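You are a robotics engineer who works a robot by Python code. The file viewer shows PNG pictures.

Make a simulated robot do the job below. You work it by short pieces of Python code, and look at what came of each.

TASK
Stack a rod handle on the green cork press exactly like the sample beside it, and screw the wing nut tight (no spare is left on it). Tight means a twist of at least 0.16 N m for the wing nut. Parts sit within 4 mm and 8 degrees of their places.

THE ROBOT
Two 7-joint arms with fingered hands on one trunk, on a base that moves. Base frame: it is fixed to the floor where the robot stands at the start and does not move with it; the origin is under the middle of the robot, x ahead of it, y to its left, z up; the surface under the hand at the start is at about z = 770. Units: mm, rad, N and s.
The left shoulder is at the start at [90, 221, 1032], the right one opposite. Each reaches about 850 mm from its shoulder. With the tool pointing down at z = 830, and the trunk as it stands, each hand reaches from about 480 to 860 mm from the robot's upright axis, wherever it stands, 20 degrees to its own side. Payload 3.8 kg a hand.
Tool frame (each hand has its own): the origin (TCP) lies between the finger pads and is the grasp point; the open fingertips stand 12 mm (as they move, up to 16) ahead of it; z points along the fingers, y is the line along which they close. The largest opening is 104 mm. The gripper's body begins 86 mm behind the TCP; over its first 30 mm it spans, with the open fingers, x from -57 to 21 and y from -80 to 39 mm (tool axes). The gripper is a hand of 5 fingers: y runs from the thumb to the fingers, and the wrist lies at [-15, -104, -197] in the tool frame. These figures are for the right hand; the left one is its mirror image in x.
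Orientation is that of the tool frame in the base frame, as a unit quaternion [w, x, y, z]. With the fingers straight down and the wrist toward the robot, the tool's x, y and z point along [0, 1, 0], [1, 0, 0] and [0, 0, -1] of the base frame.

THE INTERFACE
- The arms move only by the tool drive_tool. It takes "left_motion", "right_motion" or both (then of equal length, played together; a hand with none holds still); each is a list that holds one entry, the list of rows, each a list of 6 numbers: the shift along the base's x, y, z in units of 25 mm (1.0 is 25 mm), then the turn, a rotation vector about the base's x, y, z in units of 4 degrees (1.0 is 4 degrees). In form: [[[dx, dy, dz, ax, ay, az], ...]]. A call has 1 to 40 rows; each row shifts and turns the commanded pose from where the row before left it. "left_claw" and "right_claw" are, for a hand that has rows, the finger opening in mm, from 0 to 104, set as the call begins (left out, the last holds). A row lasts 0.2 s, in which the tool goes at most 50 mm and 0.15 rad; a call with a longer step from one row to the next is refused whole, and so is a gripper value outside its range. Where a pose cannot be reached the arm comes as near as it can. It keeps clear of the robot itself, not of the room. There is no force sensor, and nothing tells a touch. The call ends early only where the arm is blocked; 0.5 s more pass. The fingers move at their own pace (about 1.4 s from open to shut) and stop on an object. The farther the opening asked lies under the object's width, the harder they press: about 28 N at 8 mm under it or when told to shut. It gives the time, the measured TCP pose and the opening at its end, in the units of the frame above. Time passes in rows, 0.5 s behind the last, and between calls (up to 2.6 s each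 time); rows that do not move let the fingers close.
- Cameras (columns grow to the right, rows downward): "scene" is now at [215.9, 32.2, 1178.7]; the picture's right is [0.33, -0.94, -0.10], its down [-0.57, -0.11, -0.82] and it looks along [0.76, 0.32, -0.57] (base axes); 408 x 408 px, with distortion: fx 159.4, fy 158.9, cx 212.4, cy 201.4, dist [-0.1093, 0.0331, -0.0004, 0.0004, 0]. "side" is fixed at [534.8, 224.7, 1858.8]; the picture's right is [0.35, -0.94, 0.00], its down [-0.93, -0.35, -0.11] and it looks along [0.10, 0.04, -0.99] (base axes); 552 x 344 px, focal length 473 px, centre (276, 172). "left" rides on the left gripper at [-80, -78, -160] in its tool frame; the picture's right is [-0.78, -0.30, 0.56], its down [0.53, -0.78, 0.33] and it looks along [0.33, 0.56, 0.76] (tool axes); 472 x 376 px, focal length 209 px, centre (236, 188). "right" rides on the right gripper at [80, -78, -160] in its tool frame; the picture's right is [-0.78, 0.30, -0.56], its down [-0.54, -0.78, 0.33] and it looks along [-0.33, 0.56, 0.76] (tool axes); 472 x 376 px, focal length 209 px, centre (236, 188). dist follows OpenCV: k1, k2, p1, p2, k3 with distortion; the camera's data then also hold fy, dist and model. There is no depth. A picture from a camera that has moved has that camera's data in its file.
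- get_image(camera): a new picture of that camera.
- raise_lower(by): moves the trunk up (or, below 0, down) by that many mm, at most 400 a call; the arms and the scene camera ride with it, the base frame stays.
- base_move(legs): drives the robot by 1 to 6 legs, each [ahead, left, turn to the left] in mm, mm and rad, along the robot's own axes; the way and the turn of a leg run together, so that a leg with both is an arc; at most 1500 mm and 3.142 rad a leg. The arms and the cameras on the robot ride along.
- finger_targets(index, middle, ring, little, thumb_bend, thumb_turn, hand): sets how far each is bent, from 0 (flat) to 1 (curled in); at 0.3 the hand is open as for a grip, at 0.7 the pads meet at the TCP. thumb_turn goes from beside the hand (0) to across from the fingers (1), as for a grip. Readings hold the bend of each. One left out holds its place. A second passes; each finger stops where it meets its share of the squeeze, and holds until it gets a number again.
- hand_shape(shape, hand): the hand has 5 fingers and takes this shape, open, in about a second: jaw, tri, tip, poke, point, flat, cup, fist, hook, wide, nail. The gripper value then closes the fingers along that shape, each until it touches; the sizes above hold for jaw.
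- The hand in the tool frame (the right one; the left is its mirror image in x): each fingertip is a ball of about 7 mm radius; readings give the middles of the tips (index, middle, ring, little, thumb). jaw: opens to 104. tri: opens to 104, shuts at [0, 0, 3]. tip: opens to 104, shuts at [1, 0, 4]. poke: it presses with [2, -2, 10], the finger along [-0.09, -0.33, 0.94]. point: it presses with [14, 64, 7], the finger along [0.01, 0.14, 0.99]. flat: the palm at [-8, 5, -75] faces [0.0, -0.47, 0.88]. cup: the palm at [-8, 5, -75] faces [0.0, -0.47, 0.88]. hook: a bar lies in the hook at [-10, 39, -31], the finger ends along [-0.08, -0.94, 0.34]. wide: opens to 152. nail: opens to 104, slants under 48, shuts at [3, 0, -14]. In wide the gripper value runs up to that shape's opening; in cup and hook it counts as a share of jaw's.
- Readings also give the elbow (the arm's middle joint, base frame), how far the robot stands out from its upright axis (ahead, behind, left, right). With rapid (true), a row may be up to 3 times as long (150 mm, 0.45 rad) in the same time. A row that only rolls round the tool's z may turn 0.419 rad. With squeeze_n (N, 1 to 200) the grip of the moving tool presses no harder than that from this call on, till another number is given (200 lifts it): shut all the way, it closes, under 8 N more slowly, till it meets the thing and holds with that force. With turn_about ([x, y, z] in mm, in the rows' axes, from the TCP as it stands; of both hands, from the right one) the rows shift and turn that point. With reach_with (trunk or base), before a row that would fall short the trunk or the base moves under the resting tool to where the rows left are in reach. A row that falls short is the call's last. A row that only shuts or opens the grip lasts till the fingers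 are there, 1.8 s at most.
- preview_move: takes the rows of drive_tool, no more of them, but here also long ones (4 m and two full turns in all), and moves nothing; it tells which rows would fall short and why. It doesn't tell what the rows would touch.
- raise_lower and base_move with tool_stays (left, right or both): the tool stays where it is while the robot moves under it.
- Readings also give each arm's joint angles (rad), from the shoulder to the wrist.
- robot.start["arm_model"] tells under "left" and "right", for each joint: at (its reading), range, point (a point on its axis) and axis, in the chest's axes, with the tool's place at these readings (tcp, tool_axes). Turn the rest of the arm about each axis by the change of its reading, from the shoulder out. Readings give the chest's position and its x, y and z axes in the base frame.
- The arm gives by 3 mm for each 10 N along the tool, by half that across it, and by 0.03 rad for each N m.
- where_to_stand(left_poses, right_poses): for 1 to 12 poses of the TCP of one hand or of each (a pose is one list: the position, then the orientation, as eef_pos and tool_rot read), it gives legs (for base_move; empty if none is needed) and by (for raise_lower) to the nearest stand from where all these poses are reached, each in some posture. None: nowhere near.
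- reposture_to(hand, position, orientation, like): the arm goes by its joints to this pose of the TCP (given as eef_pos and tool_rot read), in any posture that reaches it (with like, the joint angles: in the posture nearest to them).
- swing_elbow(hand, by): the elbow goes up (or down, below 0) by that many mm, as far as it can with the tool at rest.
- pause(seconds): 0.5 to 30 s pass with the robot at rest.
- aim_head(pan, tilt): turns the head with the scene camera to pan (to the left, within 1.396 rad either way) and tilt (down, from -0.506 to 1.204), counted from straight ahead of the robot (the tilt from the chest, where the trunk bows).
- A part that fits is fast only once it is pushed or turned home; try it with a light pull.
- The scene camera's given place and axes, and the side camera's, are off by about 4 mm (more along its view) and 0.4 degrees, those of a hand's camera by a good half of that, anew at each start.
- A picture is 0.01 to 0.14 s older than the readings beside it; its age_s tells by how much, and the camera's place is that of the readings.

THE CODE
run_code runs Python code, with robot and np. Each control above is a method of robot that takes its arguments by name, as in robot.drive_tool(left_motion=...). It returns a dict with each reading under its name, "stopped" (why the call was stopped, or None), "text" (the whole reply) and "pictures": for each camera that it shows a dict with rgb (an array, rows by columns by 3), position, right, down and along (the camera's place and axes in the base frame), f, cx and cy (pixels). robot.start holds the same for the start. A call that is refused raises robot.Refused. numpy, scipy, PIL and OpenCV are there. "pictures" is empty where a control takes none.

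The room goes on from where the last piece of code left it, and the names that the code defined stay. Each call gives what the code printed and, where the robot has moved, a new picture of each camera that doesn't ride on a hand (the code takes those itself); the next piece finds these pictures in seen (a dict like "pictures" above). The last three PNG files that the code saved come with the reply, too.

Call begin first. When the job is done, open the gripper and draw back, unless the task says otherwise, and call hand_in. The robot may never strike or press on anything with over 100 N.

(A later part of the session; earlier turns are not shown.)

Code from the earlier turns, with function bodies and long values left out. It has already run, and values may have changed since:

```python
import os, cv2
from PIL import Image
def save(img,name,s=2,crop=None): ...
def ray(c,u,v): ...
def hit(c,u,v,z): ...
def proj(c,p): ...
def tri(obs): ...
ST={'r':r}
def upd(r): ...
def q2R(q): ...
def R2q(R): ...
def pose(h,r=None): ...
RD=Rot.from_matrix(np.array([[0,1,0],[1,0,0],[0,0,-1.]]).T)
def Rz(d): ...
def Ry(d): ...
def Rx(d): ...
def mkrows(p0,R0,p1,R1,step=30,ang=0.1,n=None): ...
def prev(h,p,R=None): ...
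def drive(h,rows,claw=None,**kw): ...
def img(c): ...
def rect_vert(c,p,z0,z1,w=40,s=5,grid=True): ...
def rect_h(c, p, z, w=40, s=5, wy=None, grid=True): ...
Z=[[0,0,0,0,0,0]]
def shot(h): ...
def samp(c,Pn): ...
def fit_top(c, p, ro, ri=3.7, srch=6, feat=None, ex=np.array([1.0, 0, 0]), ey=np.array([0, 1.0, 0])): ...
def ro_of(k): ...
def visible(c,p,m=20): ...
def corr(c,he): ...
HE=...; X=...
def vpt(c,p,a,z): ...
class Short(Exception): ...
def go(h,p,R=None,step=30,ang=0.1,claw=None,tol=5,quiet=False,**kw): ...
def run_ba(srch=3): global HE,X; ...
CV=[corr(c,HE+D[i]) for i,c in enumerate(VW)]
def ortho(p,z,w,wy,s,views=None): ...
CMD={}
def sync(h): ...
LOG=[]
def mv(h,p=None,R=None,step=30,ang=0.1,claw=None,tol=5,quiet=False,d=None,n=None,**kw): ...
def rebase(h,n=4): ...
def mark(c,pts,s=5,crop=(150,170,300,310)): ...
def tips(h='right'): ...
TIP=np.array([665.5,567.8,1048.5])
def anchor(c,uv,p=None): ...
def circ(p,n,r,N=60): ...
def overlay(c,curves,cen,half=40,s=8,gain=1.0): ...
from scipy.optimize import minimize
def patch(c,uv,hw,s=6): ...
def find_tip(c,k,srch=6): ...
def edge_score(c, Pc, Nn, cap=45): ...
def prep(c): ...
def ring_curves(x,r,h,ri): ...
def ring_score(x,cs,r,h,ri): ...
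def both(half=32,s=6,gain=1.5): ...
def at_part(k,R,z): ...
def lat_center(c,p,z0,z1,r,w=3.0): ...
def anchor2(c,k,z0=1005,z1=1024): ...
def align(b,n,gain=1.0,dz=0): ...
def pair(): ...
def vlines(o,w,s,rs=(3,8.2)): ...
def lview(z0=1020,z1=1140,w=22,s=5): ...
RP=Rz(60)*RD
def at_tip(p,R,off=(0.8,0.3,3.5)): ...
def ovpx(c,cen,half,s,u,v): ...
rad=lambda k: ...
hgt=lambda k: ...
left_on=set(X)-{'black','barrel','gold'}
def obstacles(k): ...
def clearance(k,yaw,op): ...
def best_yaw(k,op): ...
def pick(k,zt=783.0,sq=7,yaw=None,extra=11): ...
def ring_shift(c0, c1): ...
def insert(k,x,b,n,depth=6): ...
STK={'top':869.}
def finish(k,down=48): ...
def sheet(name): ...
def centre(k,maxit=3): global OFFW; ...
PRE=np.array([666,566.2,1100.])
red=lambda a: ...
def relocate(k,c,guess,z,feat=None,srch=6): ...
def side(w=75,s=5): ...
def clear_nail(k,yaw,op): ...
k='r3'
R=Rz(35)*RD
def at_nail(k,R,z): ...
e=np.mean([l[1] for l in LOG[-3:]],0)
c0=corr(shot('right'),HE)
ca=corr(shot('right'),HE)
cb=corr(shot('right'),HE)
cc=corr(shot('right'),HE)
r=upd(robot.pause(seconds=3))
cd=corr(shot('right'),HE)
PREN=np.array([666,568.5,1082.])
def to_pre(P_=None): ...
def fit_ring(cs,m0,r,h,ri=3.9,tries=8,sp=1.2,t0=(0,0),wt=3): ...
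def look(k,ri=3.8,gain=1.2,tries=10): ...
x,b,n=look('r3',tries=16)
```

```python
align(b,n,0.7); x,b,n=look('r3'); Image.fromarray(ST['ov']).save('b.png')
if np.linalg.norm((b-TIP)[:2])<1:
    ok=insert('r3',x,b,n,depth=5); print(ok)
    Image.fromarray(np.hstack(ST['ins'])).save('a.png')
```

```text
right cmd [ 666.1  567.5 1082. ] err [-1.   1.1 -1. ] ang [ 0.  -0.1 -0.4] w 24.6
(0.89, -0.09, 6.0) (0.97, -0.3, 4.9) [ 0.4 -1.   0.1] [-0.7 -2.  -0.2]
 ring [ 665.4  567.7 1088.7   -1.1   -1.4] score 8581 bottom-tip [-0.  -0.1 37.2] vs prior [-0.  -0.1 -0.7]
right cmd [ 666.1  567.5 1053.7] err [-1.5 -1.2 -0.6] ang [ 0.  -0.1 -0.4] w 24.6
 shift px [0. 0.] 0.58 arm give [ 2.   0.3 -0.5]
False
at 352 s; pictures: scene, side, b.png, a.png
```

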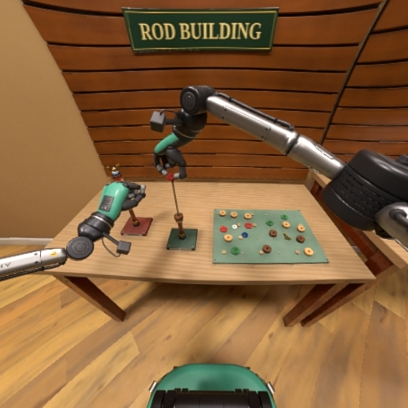

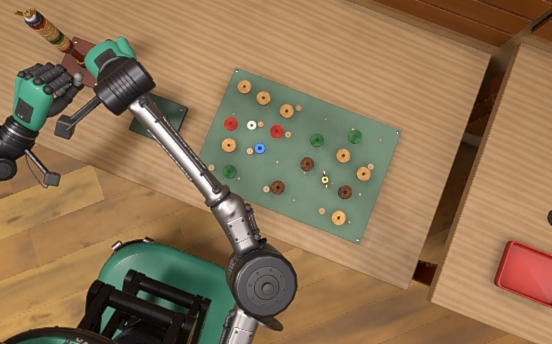

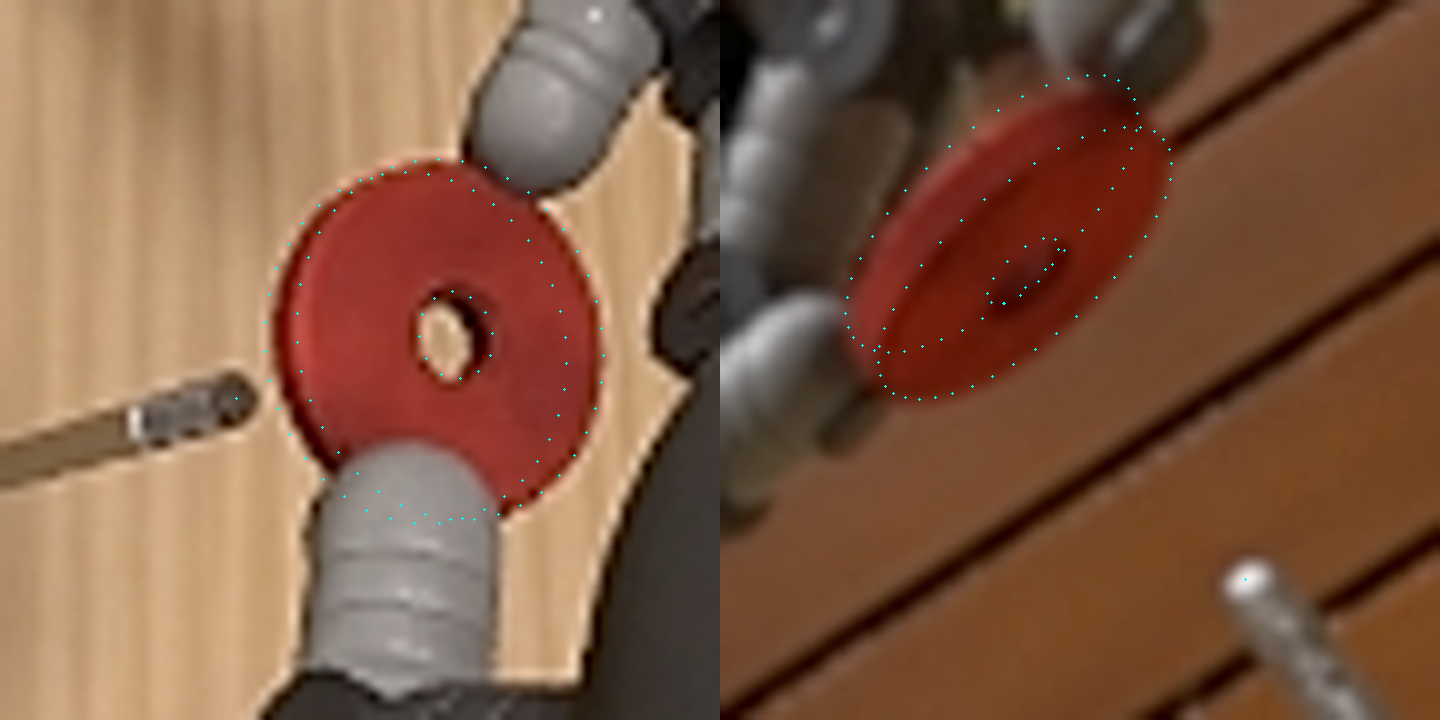

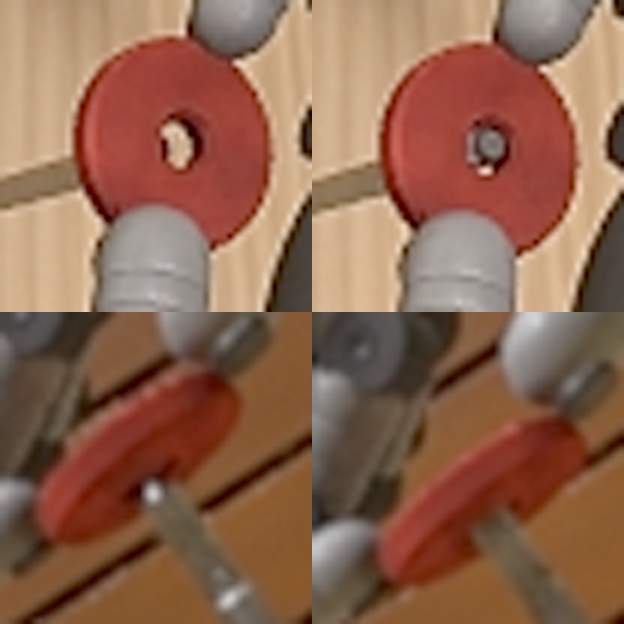

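```python
def ring_shift(c0,c1):
    uv=ST['ruv']; hw=ST['rhw']+5; T=patch(c0,uv,hw,3); I=patch(c1,uv,hw+5,3)
    g=np.arange(-hw*3,hw*3+1)/3; rr=np.hypot(*np.meshgrid(g,g)); M=((rr>6)&(rr<hw)).astype(np.float32)
    m=cv2.matchTemplate(I,T,cv2.TM_CCOEFF_NORMED,mask=np.dstack([M]*3)); m=np.nan_to_num(m); _,s,_,loc=cv2.minMaxLoc(m)
    return np.array(loc)/3-5,s
def finish(k,down=48,op=None):
    p,R=CMD['right']; bottom=TIP[2]-6
    down=min(down,bottom-STK['top']-3)
    if down>0: mv('right',d=[0,0,-down],step=4 if down>15 else 2,quiet=True)
    ST['ins'].append(both(26,6))
    drive('right',Z,op or 2*rad(k)+11)
    mv('right',np.r_[p[:2],1095],step=20,quiet=True)
    STK['top']+=hgt(k)
    ST['stk']=lview(860,1060,30,3.12)
finish('r3',7); sheet('a.png')
def centre(k,maxit=4):
    for i in range(maxit):
        x,b,n=look(k)
        tilt=np.degrees(np.linalg.norm(n[:2]))
        if np.linalg.norm((b-TIP)[:2])<0.9 and tilt<3.8 and i>0: return x,b,n,True
        if i<maxit-1: align(b,n,gain=0.7 if tilt>3.5 else 0)
    return x,b,n,False
def away(): mv('right',[650,430,1090],Rz(45)*RD,quiet=True)
def thick(k):
    away()
    if ST['r']['right_shape']!='tri': upd(robot.hand_shape(shape='tri',hand='right'))
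    pick(k); to_pre(); ST['mt']=np.array([1,1,6.3]); ST['wt']=3
    x,b,n,ok=centre(k)
    Image.fromarray(np.vstack([ST['pk'],ST['ov']])).save('b.png')
    if not ok: raise Short('not centred')
    if insert(k,x,b,n): finish(k); sheet('c.png')
    else: Image.fromarray(np.hstack(ST['ins'])).save('c.png'); raise Short('check insertion')
thick('c4')
```

```text
c4 yaw -70 clear 3.1
bias [ 0.1 -0.7 -1.4] last [-1.   1.  -0.1] w 23.6 tips [[8.4, 18.8, 4.4], [-8.4, 18.2, 4.3], [0.2, -22.5, 2.5]]
(0.95, -0.18, 5.9) (0.97, -0.3, 5.0) [ 1.7 -0.9  0.7] [-0.6 -1.7 -0.3]
 ring [ 666.   563.6 1094.7   -0.9   -0.2] score 8456 bottom-tip [ 0.6 -4.1 40. ] vs prior [ 0.4 -3.9  1. ]
right cmd [ 665.4  570.3 1100. ] err [-0.2  0.3  0. ] ang [ 0.  -0.4 -0.3] w 23.9
(0.95, -0.07, 6.0) (0.96, -0.3, 4.9) [ 1.5 -1.2  0.6] [-0.7 -2.  -0.2]
 ring [ 665.4  568.1 1095.    -1.     0.4] score 8621 bottom-tip [ 0.   0.3 40.3] vs prior [-0.   0.3  0.3]
right cmd [ 665.4  570.1 1068.7] err [-0.9 -1.3 -0.5] ang [-0.1 -0.4 -0.4] w 23.9
 shift px [-0.3 -0.3] 0.88 arm give [0.8 0.1 1.2]
at 388 s; pictures: scene, side, a.png, b.png, c.png
```

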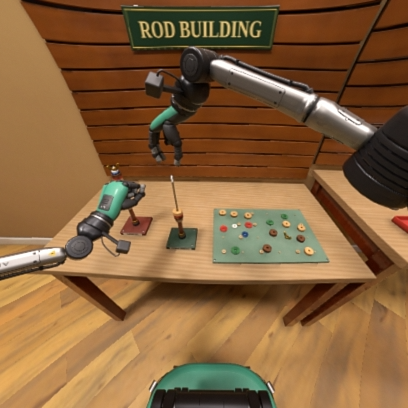

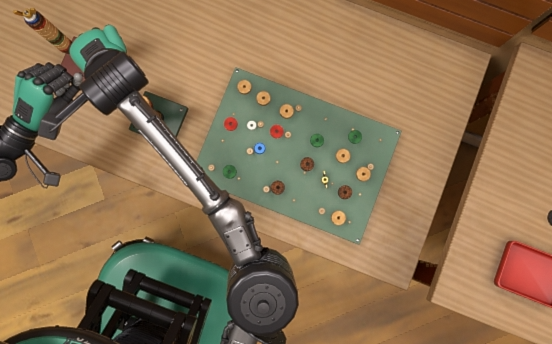

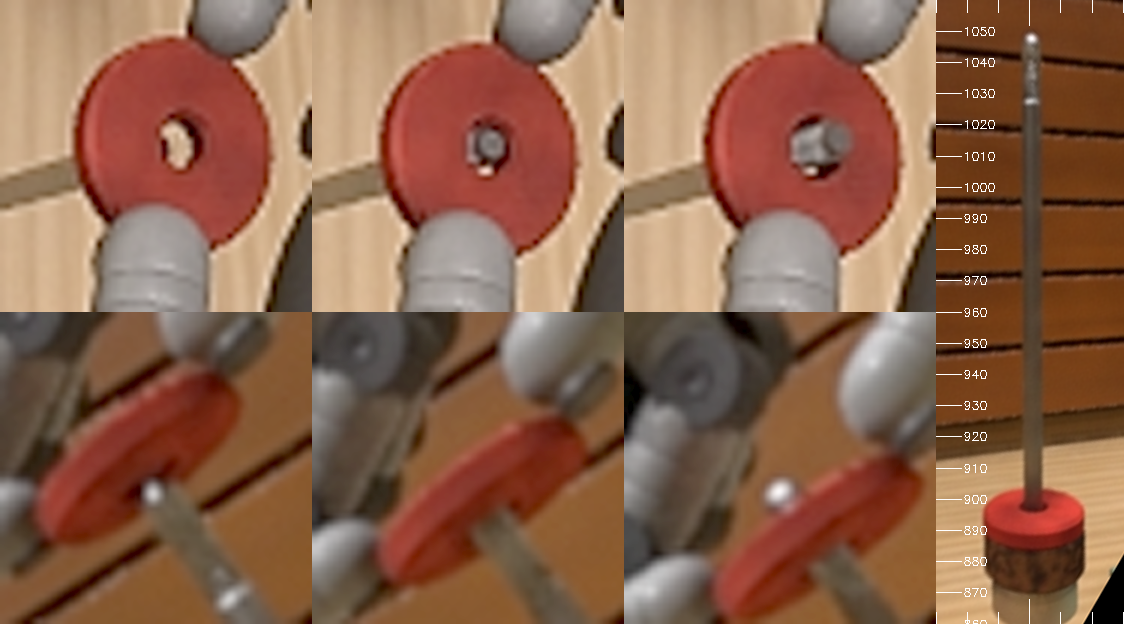

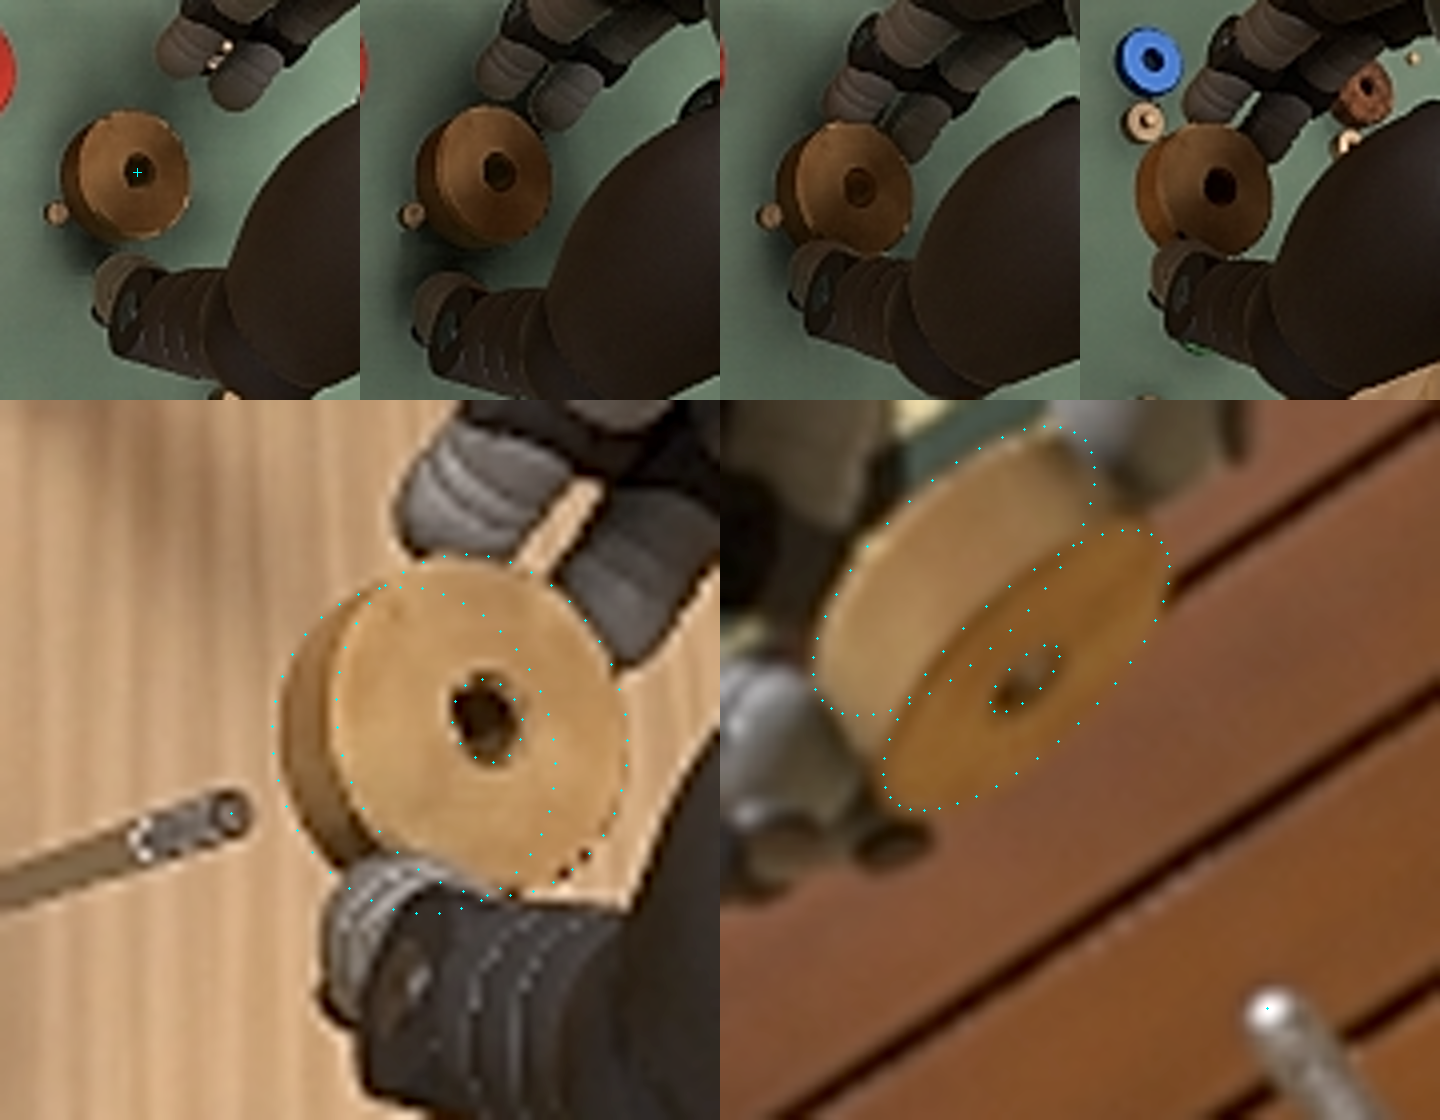

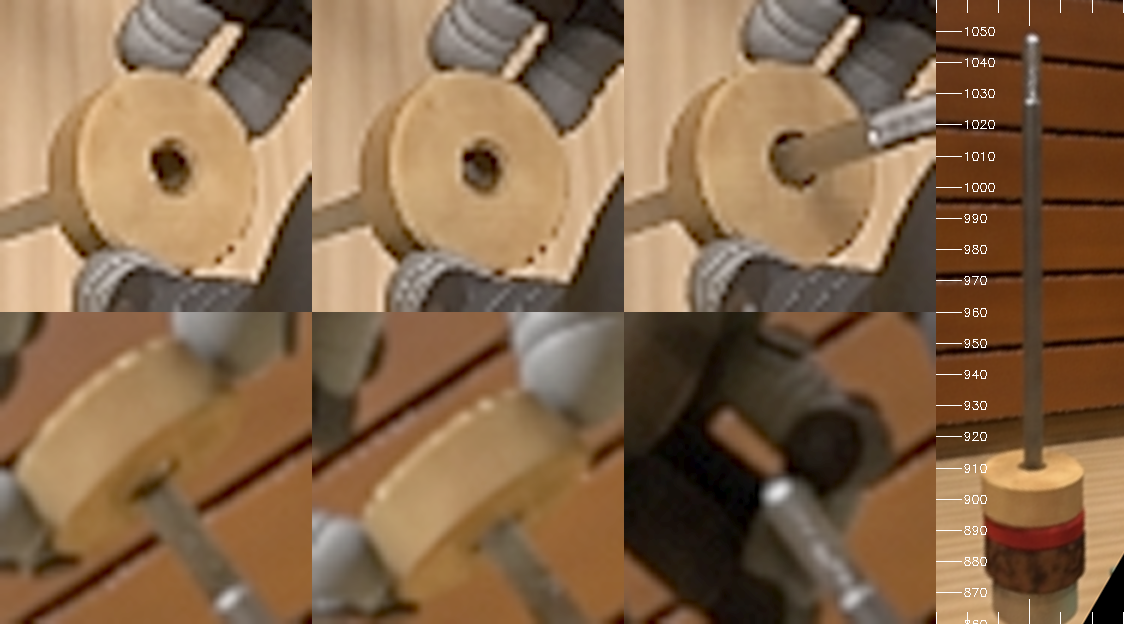

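```python
def safe_yaw(k,y):
    cam=X[k][:2]+Rz(y).apply([-78,80,0])[:2]; wr=X[k][:2]+Rz(y).apply([-104,-15,0])[:2]
    return np.linalg.norm(cam-TIP[:2])>85 and np.linalg.norm(wr-TIP[:2])>140
def best_yaw(k,op,f=None):
    f=f or clearance
    return max(range(-70,76,5),key=lambda y:(min(f(k,y,op),7)-abs(y-15)/60) if safe_yaw(k,y) else -99)
PRE=np.array([666,568,1100.])
thick('c1')
```

```text
c1 yaw 15 clear 23.7
bias [-0.5 -0.9  0.3] last [-1.9  0.4 -0.5] w 24.0 tips [[8.8, 20.5, 4.3], [-8.8, 19.5, 4.5], [-0.1, -19.7, 3.4]]
(0.93, -0.08, 6.0) (0.98, -0.3, 4.9) [ 1.2 -1.   0.5] [-0.7 -2.  -0.2]
 ring [ 667.1  567.2 1094.     0.4   -2.6] score 8469 bottom-tip [ 1.5 -0.3 39.3] vs prior [ 1.5 -2.1  0.3]
right cmd [ 664.5  568.3 1100. ] err [ 1.4 -0.4  0.1] ang [-0.2 -0.2 -0.4] w 25.6
(0.95, -0.3, 6.1) (0.95, -0.3, 4.9) [ 1.5 -1.   0.6] [-0.7 -2.  -0.2]
 ring [ 665.5  568.  1095.3   -0.2   -1.6] score 8552 bottom-tip [ 0.   0.4 40.5] vs prior [-0.1  0.5  1.3]
right cmd [ 664.4  567.9 1068.5] err [ 0.2 -0.4 -0.2] ang [-0.2 -0.2 -0.4] w 25.1
 shift px [0.3 0. ] 0.92 arm give [-0.8  0.5 -0.5]
at 415 s; pictures: scene, side, b.png, c.png
```

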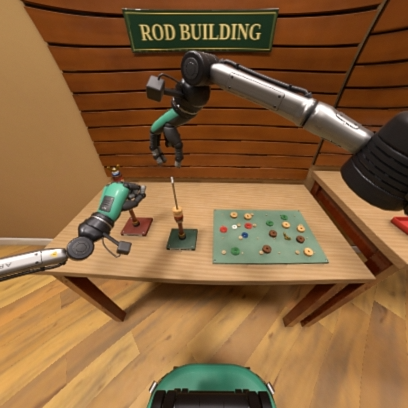

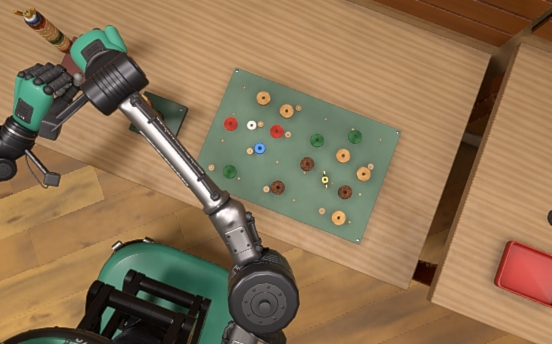

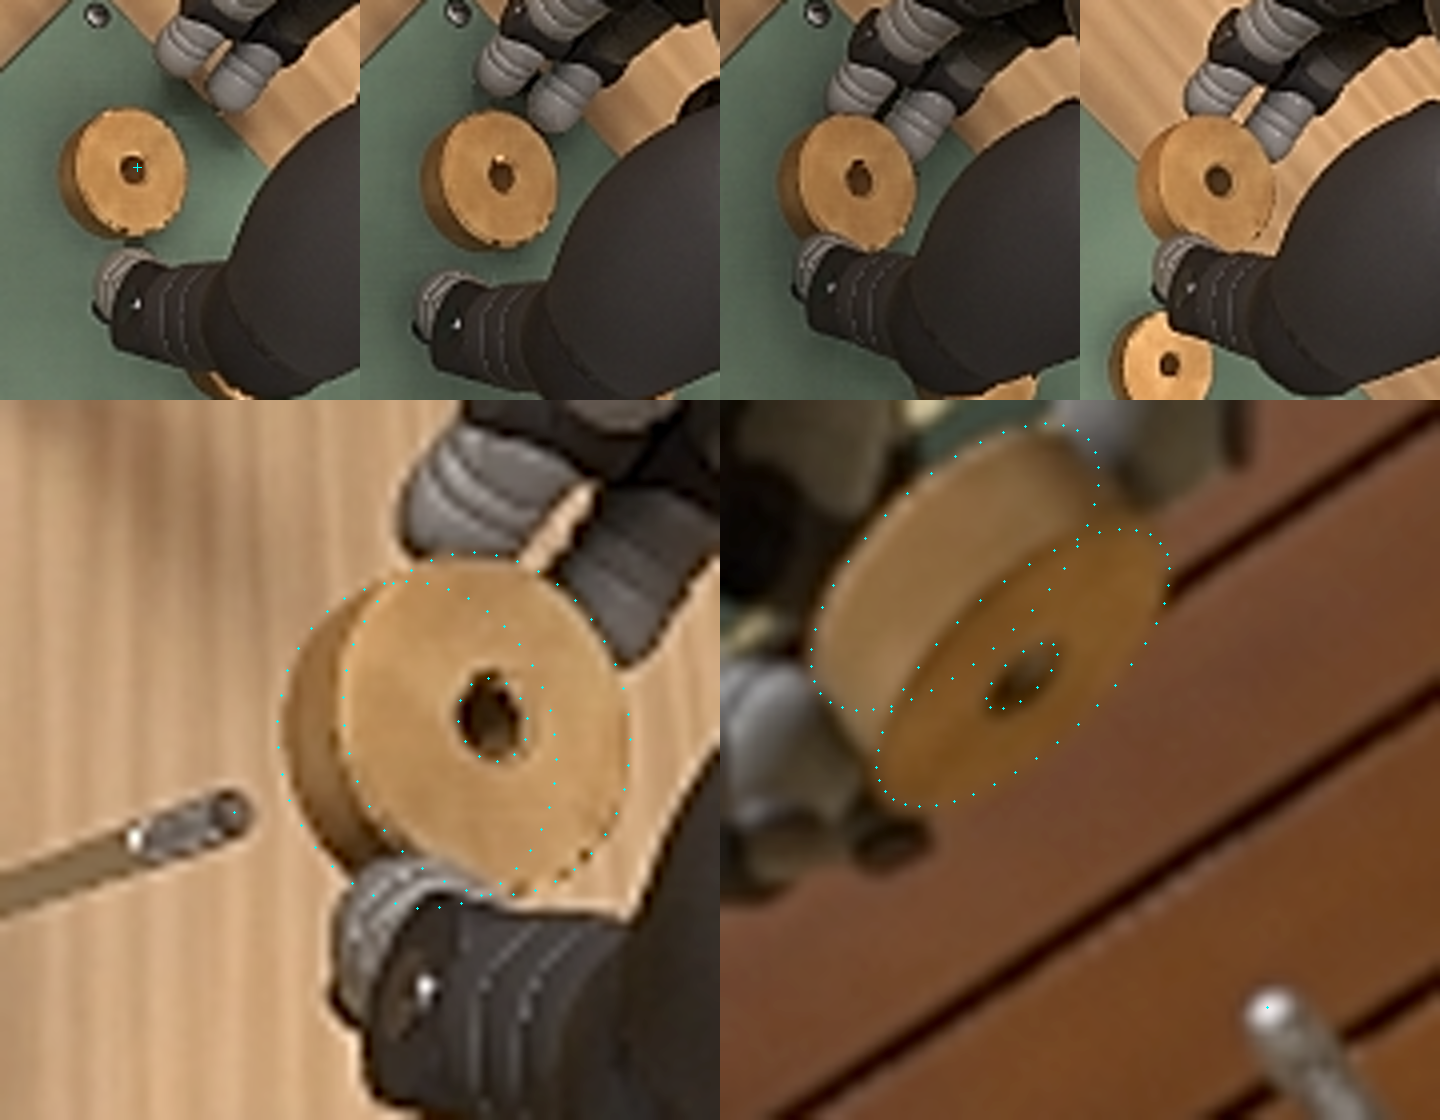

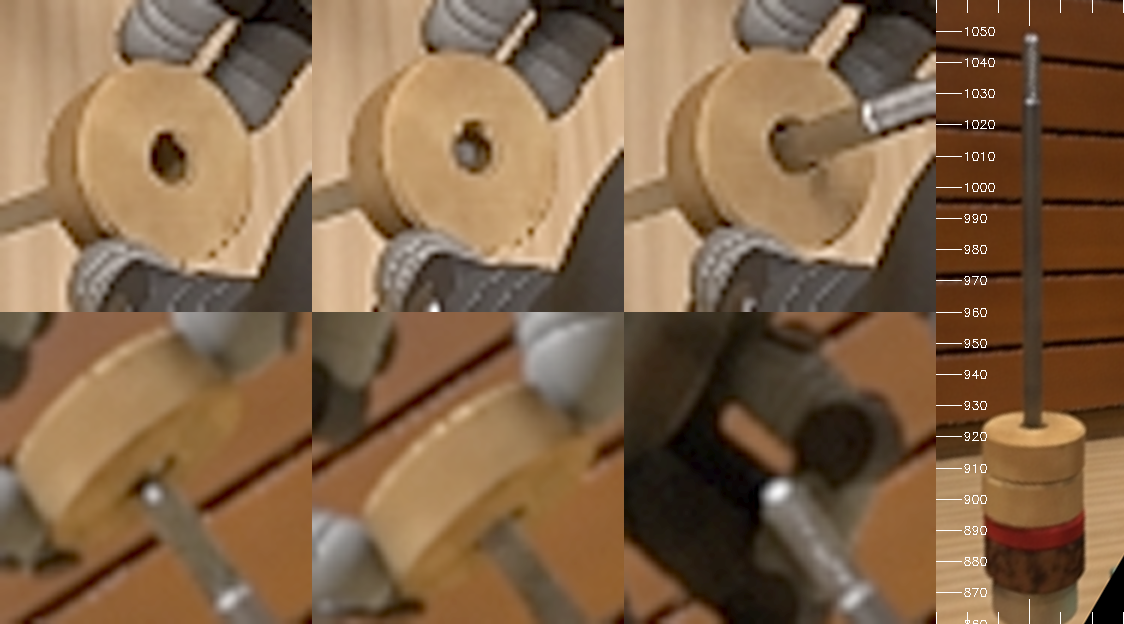

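```python
def pick_nail(k,yaw=None,sq=5,zt=763.3,extra=10):
    op=2*rad(k)+extra; yaw=best_yaw(k,op,clear_nail) if yaw is None else yaw; R=Rz(yaw)*RD
    print(k,'yaw',yaw,'clear',round(clear_nail(k,yaw,op),1))
    if ST['r']['right_shape']!='nail': upd(robot.hand_shape(shape='nail',hand='right'))
    mv('right',at_nail(k,R,870),R,claw=op,quiet=True,step=35)
    mv('right',at_nail(k,R,815),R,quiet=True,step=20)
    mv('right',at_nail(k,R,795),R,quiet=True,step=12)
    mv('right',at_nail(k,R,780),R,quiet=True,step=8)
    c1=corr(shot('right'),HE)
    e=np.mean([l[1] for l in LOG[-4:]],0)
    mv('right',at_nail(k,R,768)-e,R,step=4,quiet=True)
    e=np.mean([l[1] for l in LOG[-4:]],0)
    mv('right',at_nail(k,R,zt)-e,R,step=1.5,quiet=True); z=ST['r']['right_eef_pos'][2]
    ca=corr(shot('right'),HE)
    drive('right',Z,0,squeeze_n=sq); drive('right',Z*2)
    cb=corr(shot('right'),HE)
    mv('right',d=[0,0,16],step=8,quiet=True); drive('right',Z*3)
    cc=corr(shot('right'),HE); ft=np.array(ST['r']['right_fingertips'])
    print('bias',e.round(1),'z',z,'w',ST['r']['right_width'],'tips',ft[[0,4]].tolist())
    ST['pk']=np.hstack([mark(c1,[X[k]],5,(200,190,272,270))]+[mark(x,[],5,(208,188,280,268)) for x in (ca,cb,cc)])
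    w=ft[0,1]-ft[4,1]-14
    if abs(w-(2*rad(k)-4.5))>4: Image.fromarray(ST['pk']).save('a.png'); raise Short('grip width %.1f'%w)
    left_on.discard(k)
    mv('right',d=[0,0,80],step=15,quiet=True)
def thin(k,**kw):
    away(); pick_nail(k,**kw); to_pre(PREN); ST['mt']=np.array([1.5,0,-7.5]); ST['wt']=1
    x,b,n,ok=centre(k)
    Image.fromarray(np.vstack([ST['pk'],ST['ov']])).save('b.png')
    if not ok: raise Short('not centred')
    if insert(k,x,b,n,depth=5): finish(k,7,2*rad(k)+10); sheet('c.png')
    else: Image.fromarray(np.hstack(ST['ins'])).save('c.png'); raise Short('check insertion')
thin('g1')
```

```text
g1 yaw 15 clear 13.4
bias [ 0.1 -0.6  0.8] z 764.4 w 26.4 tips [[3.4, 20.1, -14.2], [2.7, -22.8, -13.6]]
(0.91, -0.24, 6.0) (0.96, -0.3, 5.0) [1.8 0.7 1.1] [-0.7 -1.8 -0.1]
 ring [ 664.7  568.  1090.7   -2.     2. ] score 8531 bottom-tip [-0.7  0.1 39.2] vs prior [-0.  -1.2  1.2]
right cmd [ 666.7  568.4 1082. ] err [-0.4 -1.3 -1.5] ang [-0.1  0.  -0.6] w 26.1
(0.9, -0.12, 5.9) (0.95, -0.3, 4.9) [ 2.  -0.6  1. ] [-0.7 -1.9 -0.2]
 ring [ 666.2  568.  1091.    -1.3    1.4] score 8538 bottom-tip [ 0.7  0.2 39.5] vs prior [0.8 0.1 0.2]
right cmd [ 666.   568.2 1051.5] err [-1.2 -0.5 -2.5] ang [-0.1  0.  -0.6] w 25.7
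 shift px [0. 0.] 0.99 arm give [ 0.6 -0.   0.5]
at 442 s; pictures: scene, side, b.png, c.png
```

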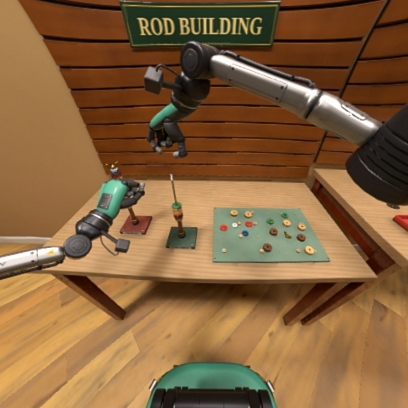

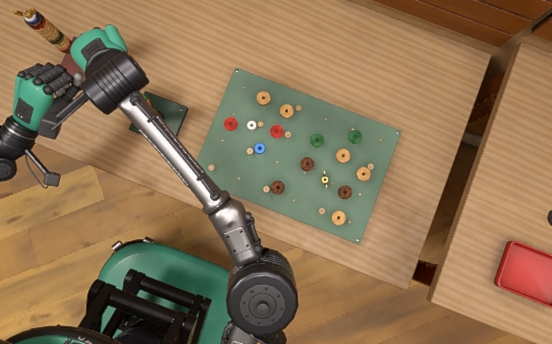

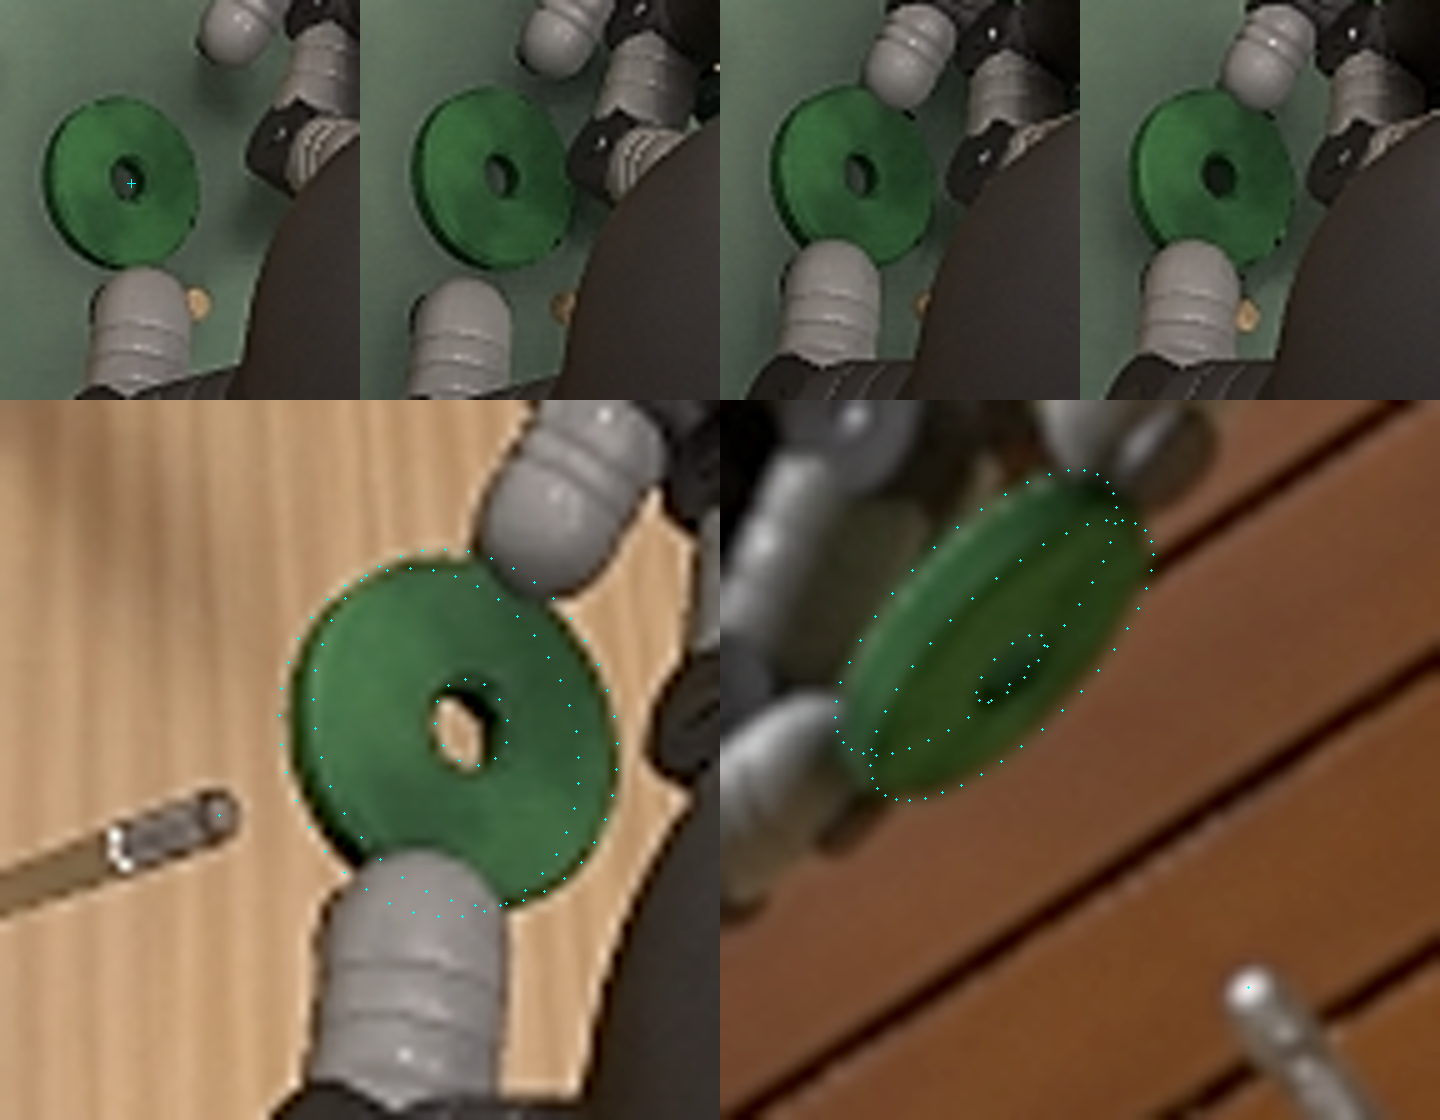

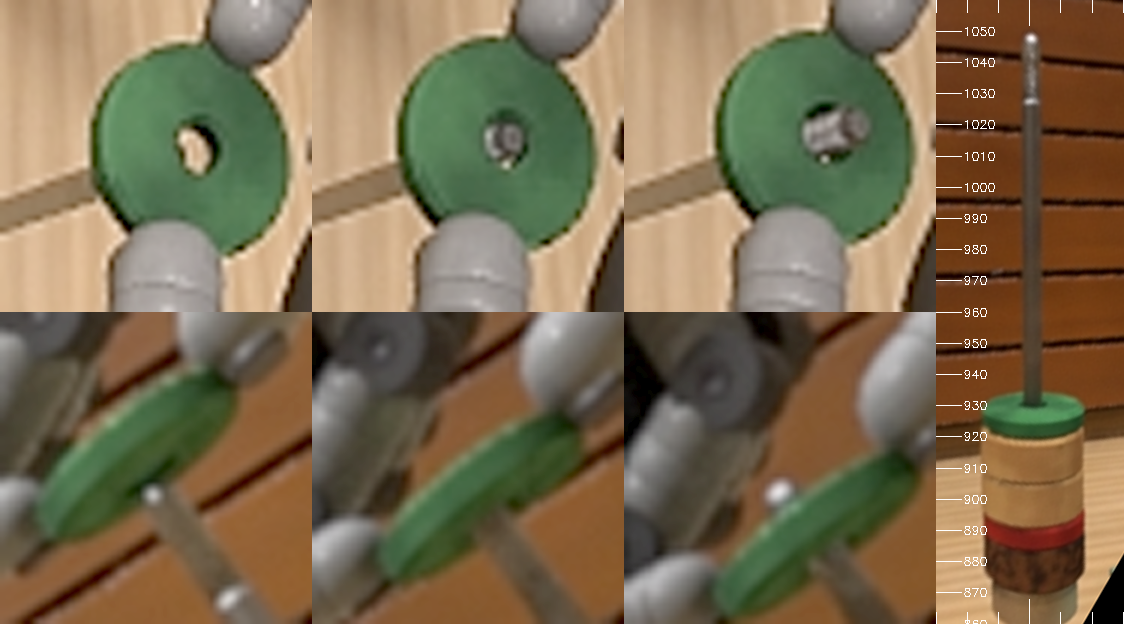

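```python
thick('b2')
Image.fromarray(ST['pk']).save('b.png')
```

```text
b2 yaw 15 clear 15.3
bias [-1.4  0.2 -0.3] last [ 1.8 -1.   0.2] w 24.7 tips [[7.1, 19.5, 3.9], [-7.8, 19.7, 3.9], [-0.4, -21.5, 2.7]]
(0.92, -0.17, 5.9) (0.95, -0.3, 4.8) [ 2.2 -1.7  0.9] [-0.7 -2.  -0.2]
 ring [ 666.3  567.3 1095.3    0.1    1.2] score 8807 bottom-tip [ 0.8 -0.7 40.5] vs prior [ 0.7 -2.1  1.6]
right cmd [ 665.2  568.7 1100. ] err [-1.4 -1.3  0.7] ang [-0.  -0.1 -0.1] w 24.7
(0.96, -0.26, 6.1) (0.96, -0.3, 4.9) [ 2.9 -0.4  1.4] [-0.7 -2.  -0.2]
 ring [ 665.7  567.8 1094.9    0.2    1.1] score 9048 bottom-tip [ 0.2 -0.1 40.1] vs prior [ 0.2 -0.1 -0.4]
right cmd [ 665.   568.8 1068.9] err [-0.1  0.4  0.4] ang [-0.2 -0.2 -0.1] w 24.7
 shift px [-0.3  0. ] 0.93 arm give [-0.1 -0.8 -0.3]
at 470 s; pictures: scene, side, c.png, b.png
```

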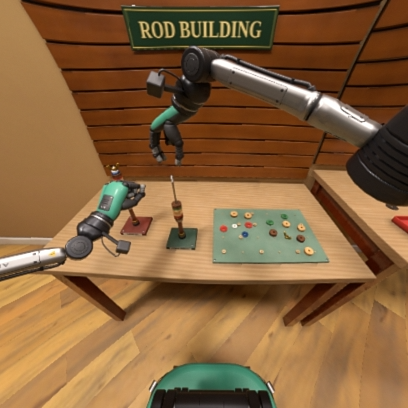

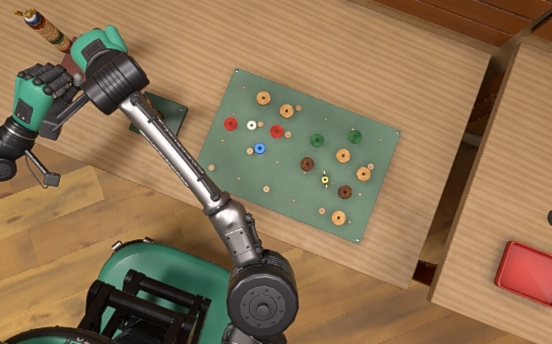

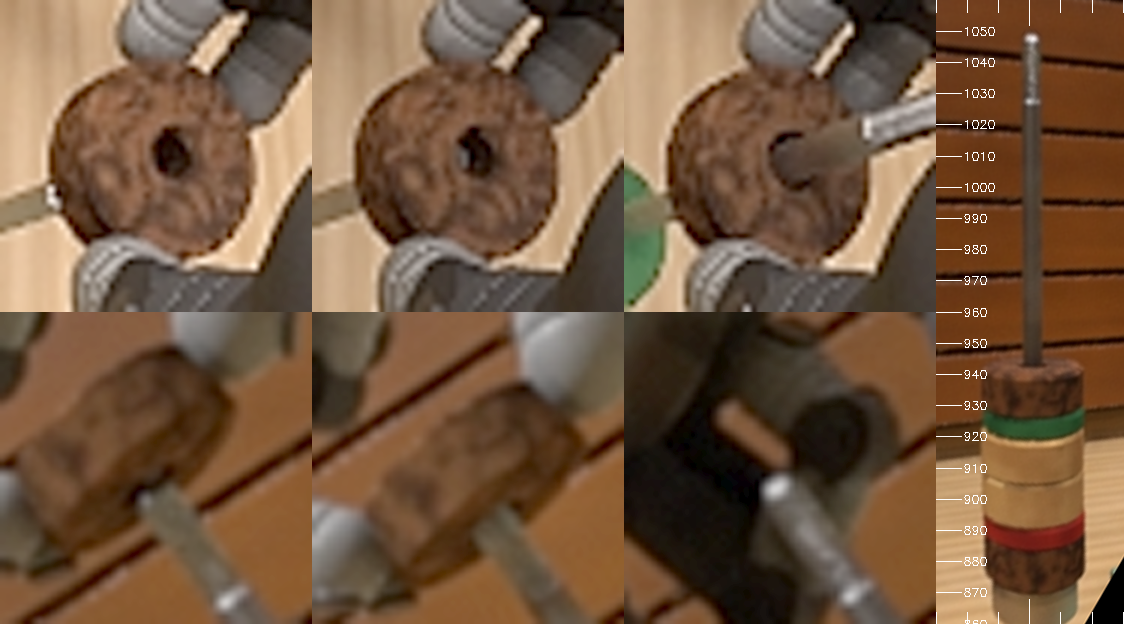

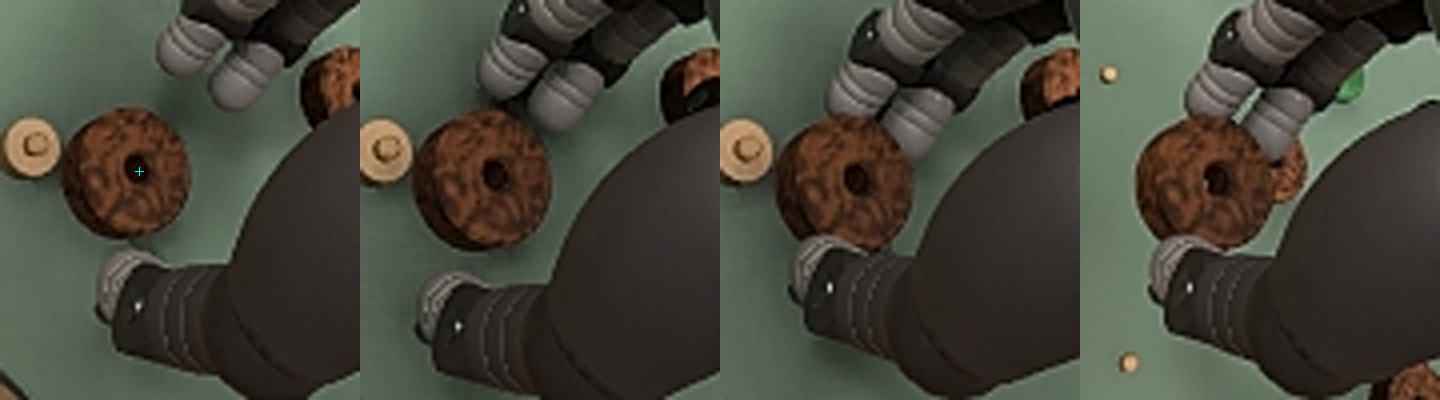

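```python
for k in ('g3','g2','r1','r2','blue','white'):
    cs=[c for c in CV if visible(c,X[k],18)]
    cs=sorted(cs,key=lambda c:np.linalg.norm(c['position']-X[k]))[:7]
    x,s=fit_ring(cs,X[k]-[0,0,3],rad(k)-0.3,hgt(k)-0.5,tries=4,wt=1); print(k,len(cs),x.round(1))
print(list(range(-70,76,10)))
for k in ['r1','r2','g3','blue','white']:
    print(k,[int(clear_nail(k,y,2*rad(k)+10)) if safe_yaw(k,y) else None for y in range(-70,76,10)])
```

```text
g3 7 [783.  123.8 776.4  -0.7  -1.5]
g2 7 [744.2 202.9 776.6   8.5   1.8]
r1 7 [710.8 404.5 774.    0.8   1. ]
r2 7 [731.5 298.  774.4   0.5   1.1]
blue 7 [681.4 320.3 773.7  -2.4   2.2]
white 7 [725.6 357.7 773.2  -3.3   5.1]
[-70, -60, -50, -40, -30, -20, -10, 0, 10, 20, 30, 40, 50, 60, 70]
r1 [None, None, None, None, None, None, None, -10, -6, -2, 1, 5, 8, 12, 11]
r2 [-7, -2, 1, -3, -9, -10, -17, -16, -8, 0, 7, 7, 3, 0, -4]
g3 [3, 9, 9, 1, -6, -13, -15, -10, -2, -4, -6, -7, -4, -1, 1]
blue [-7, -12, -13, -9, -10, -10, -6, 0, 0, -1, -1, -4, -1, 2, -2]
white [None, None, -9, -6, -3, 0, 2, 3, 5, 3, -2, -4, -1, 2, 0]
at 470 s; pictures: none, as the robot has not moved
```

```python
away(); upd(robot.hand_shape(shape='nail',hand='right'))
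GV=[]
for yw,off in ((40,[0,0,0]),(-55,[0,0,0])):
    R=Rz(yw)*RD
    mv('right',at_nail('g3',R,860),R,claw=42,quiet=True)
    mv('right',at_nail('g3',R,800)+R.apply([-25,0,0]),R,quiet=True,step=20)
    GV.append(corr(shot('right'),HE))
    mv('right',d=[0,0,50],quiet=True)
x,s=fit_ring(GV,X['g3']-[0,0,2],15.7,6,tries=12,wt=0.5); print(x.round(1))
n,t,b=ring_curves(x,15.7,6,3.8)
Image.fromarray(np.hstack([overlay(c,[circ(t,n,15.7,30),circ(b,n,15.7,30),circ(t,n,3.8,10)],X['g3'],30,12,1.3) for c in GV])).save('a.png')
```

```text
[784.5 123.7 773.7  -0.5   0.7]
at 483 s; pictures: scene, side, a.png
```

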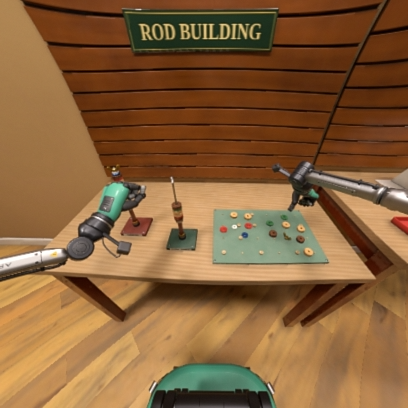

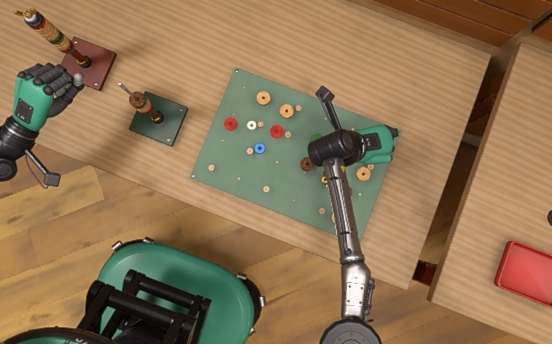

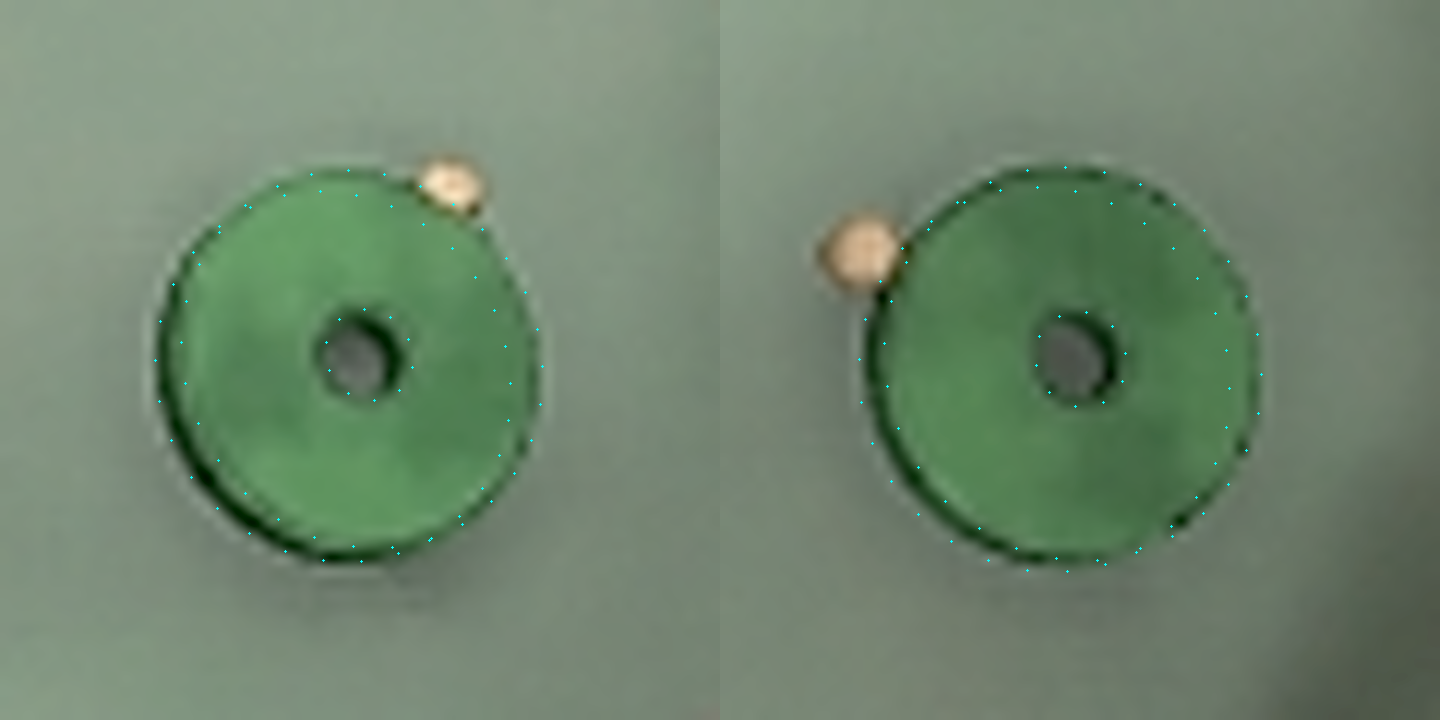

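```python
X['g3']=np.array([784.1,123.6,776.5])
def thin(k,go_away=True,**kw):
    if go_away: away()
    pick_nail(k,**kw); to_pre(PREN); ST['mt']=np.array([1.5,0,-7.5]); ST['wt']=1
    x,b,n,ok=centre(k)
    Image.fromarray(np.vstack([ST['pk'],ST['ov']])).save('b.png')
    if not ok: raise Short('not centred')
    if insert(k,x,b,n,depth=5): finish(k,7,2*rad(k)+10); sheet('c.png')
    else: Image.fromarray(np.hstack(ST['ins'])).save('c.png'); raise Short('check insertion')
thin('g3',False,yaw=-55)
```

```text
g3 yaw -55 clear 13.5
t: 492.0
left_eef_pos: [670.4, 675.3, 988.6]
left_tool_rot: [0.424, 0.67, 0.514, 0.328]
left_width: 96.1
left_shape: fist
left_bend: [1.0, 1.0, 1.0, 1.0, 0.86, 0.85]
left_fingertips: [[-6.5, -5.1, -58.4], [9.3, -7.1, -57.5], [25.5, -10.6, -63.3], [36.9, -10.2, -67.0], [-20.0, 18.1, -20.1]]
left_joint angles: [1.733, 1.377, -2.049, 2.168, -1.035, -0.827, 2.375]
left_elbow: [238.8, 952.7, 1113.4]
right_eef_pos: [781.7, 121.0, 781.1]
right_tool_rot: [-0.001, 0.954, 0.3, 0.001]
right_width: 25.5
right_shape: nail
right_bend: [0.71, 0.99, 1.0, 1.0, 0.5, 1.0]
right_fingertips: [[3.4, 20.6, -12.8], [-9.1, -1.6, -55.6], [-24.8, -5.9, -63.7], [-37.1, -5.4, -69.4], [2.8, -22.3, -14.3]]
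right_joint angles: [1.58, 0.572, -1.784, 0.998, 0.935, -1.21, 1.632]
right_elbow: [415.9, 94.5, 1079.3]
right joints allow a turn about the tool's z of: [0.524, -1.745]
trunk travel left (down, up): [-205.0, 251.0]
robot x, y, heading: [105.7, 450.4, 0.002]
stands out: [725.0, 378.0, 573.0, 424.0]
chest position: [118.2, 450.1, 1132.1]
chest axes: [[0.9865, 0.0016, -0.1636], [-0.0016, 1.0, -0.0001], [0.1636, 0.0003, 0.9865]]
head pan, tilt: [-0.002, 0.501]
Traceback (most recent call last):
  File "code66", line 11, in <module>
    thin('g3',False,yaw=-55)
    ~~~~^^^^^^^^^^^^^^^^^^^^
  File "code66", line 5, in thin
    pick_nail(k,**kw); to_pre(PREN); ST['mt']=np.array([1.5,0,-7.5]); ST['wt']=1
    ~~~~~~~~~^^^^^^^^
  File "code62", line 18, in pick_nail
    mv('right',d=[0,0,16],step=8,quiet=True); drive('right',Z*3)
    ~~^^^^^^^^^^^^^^^^^^^^^^^^^^^^^^^^^^^^^^
  File "code18", line 20, in mv
    print(r['text']); sync(h); raise Short('fell short')
                               ^^^^^^^^^^^^^^^^^^^^^^^^^
Short: fell short
at 492 s; pictures: scene, side
```

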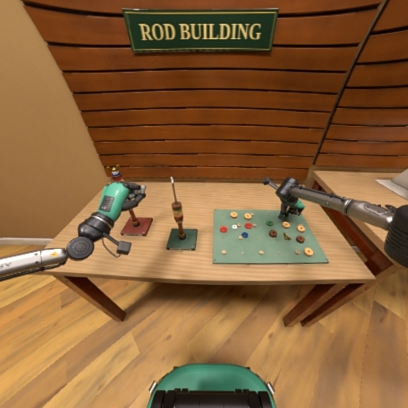

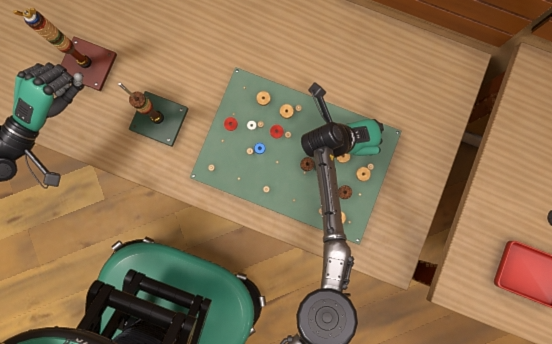

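```python
for l in LOG[-12:]: print(l[1].round(1),l[2].round(1))
c=corr(shot('right'),HE); Image.fromarray(mark(c,[],7,(190,180,290,280))).save('a.png')
```

```text
[-2.5 -1.4  1.7] [ 0.   0.  -0.4]
[-3.3 -2.5  0. ] [-0.3 -0.1 -0.4]
[-2.1 -3.4  0.3] [ 0.   0.  -0.3]
[-1.7 -3.2  0.7] [ 0.   0.  -0.2]
[-2.6 -2.  -1.2] [ 0.  -0.1 -0.1]
[-1.9 -2.8  0.1] [ 0.2  0.2 -0.2]
[-2.  -2.5 -0.5] [ 0.2  0.2 -0.2]
[-1.3 -3.1 -0.2] [ 0.2  0.2 -0.2]
[-1.5 -2.2 -0.2] [ 0.1  0.  -0.2]
[-0.9 -1.7  0.1] [ 0.1  0.  -0.1]
[-1.6 -2.   0.3] [ 0.  -0.1 -0.2]
[-2.9 -3.8  1.6] [ 0.1 -0.1 -0.1]
at 492 s; pictures: a.png
```

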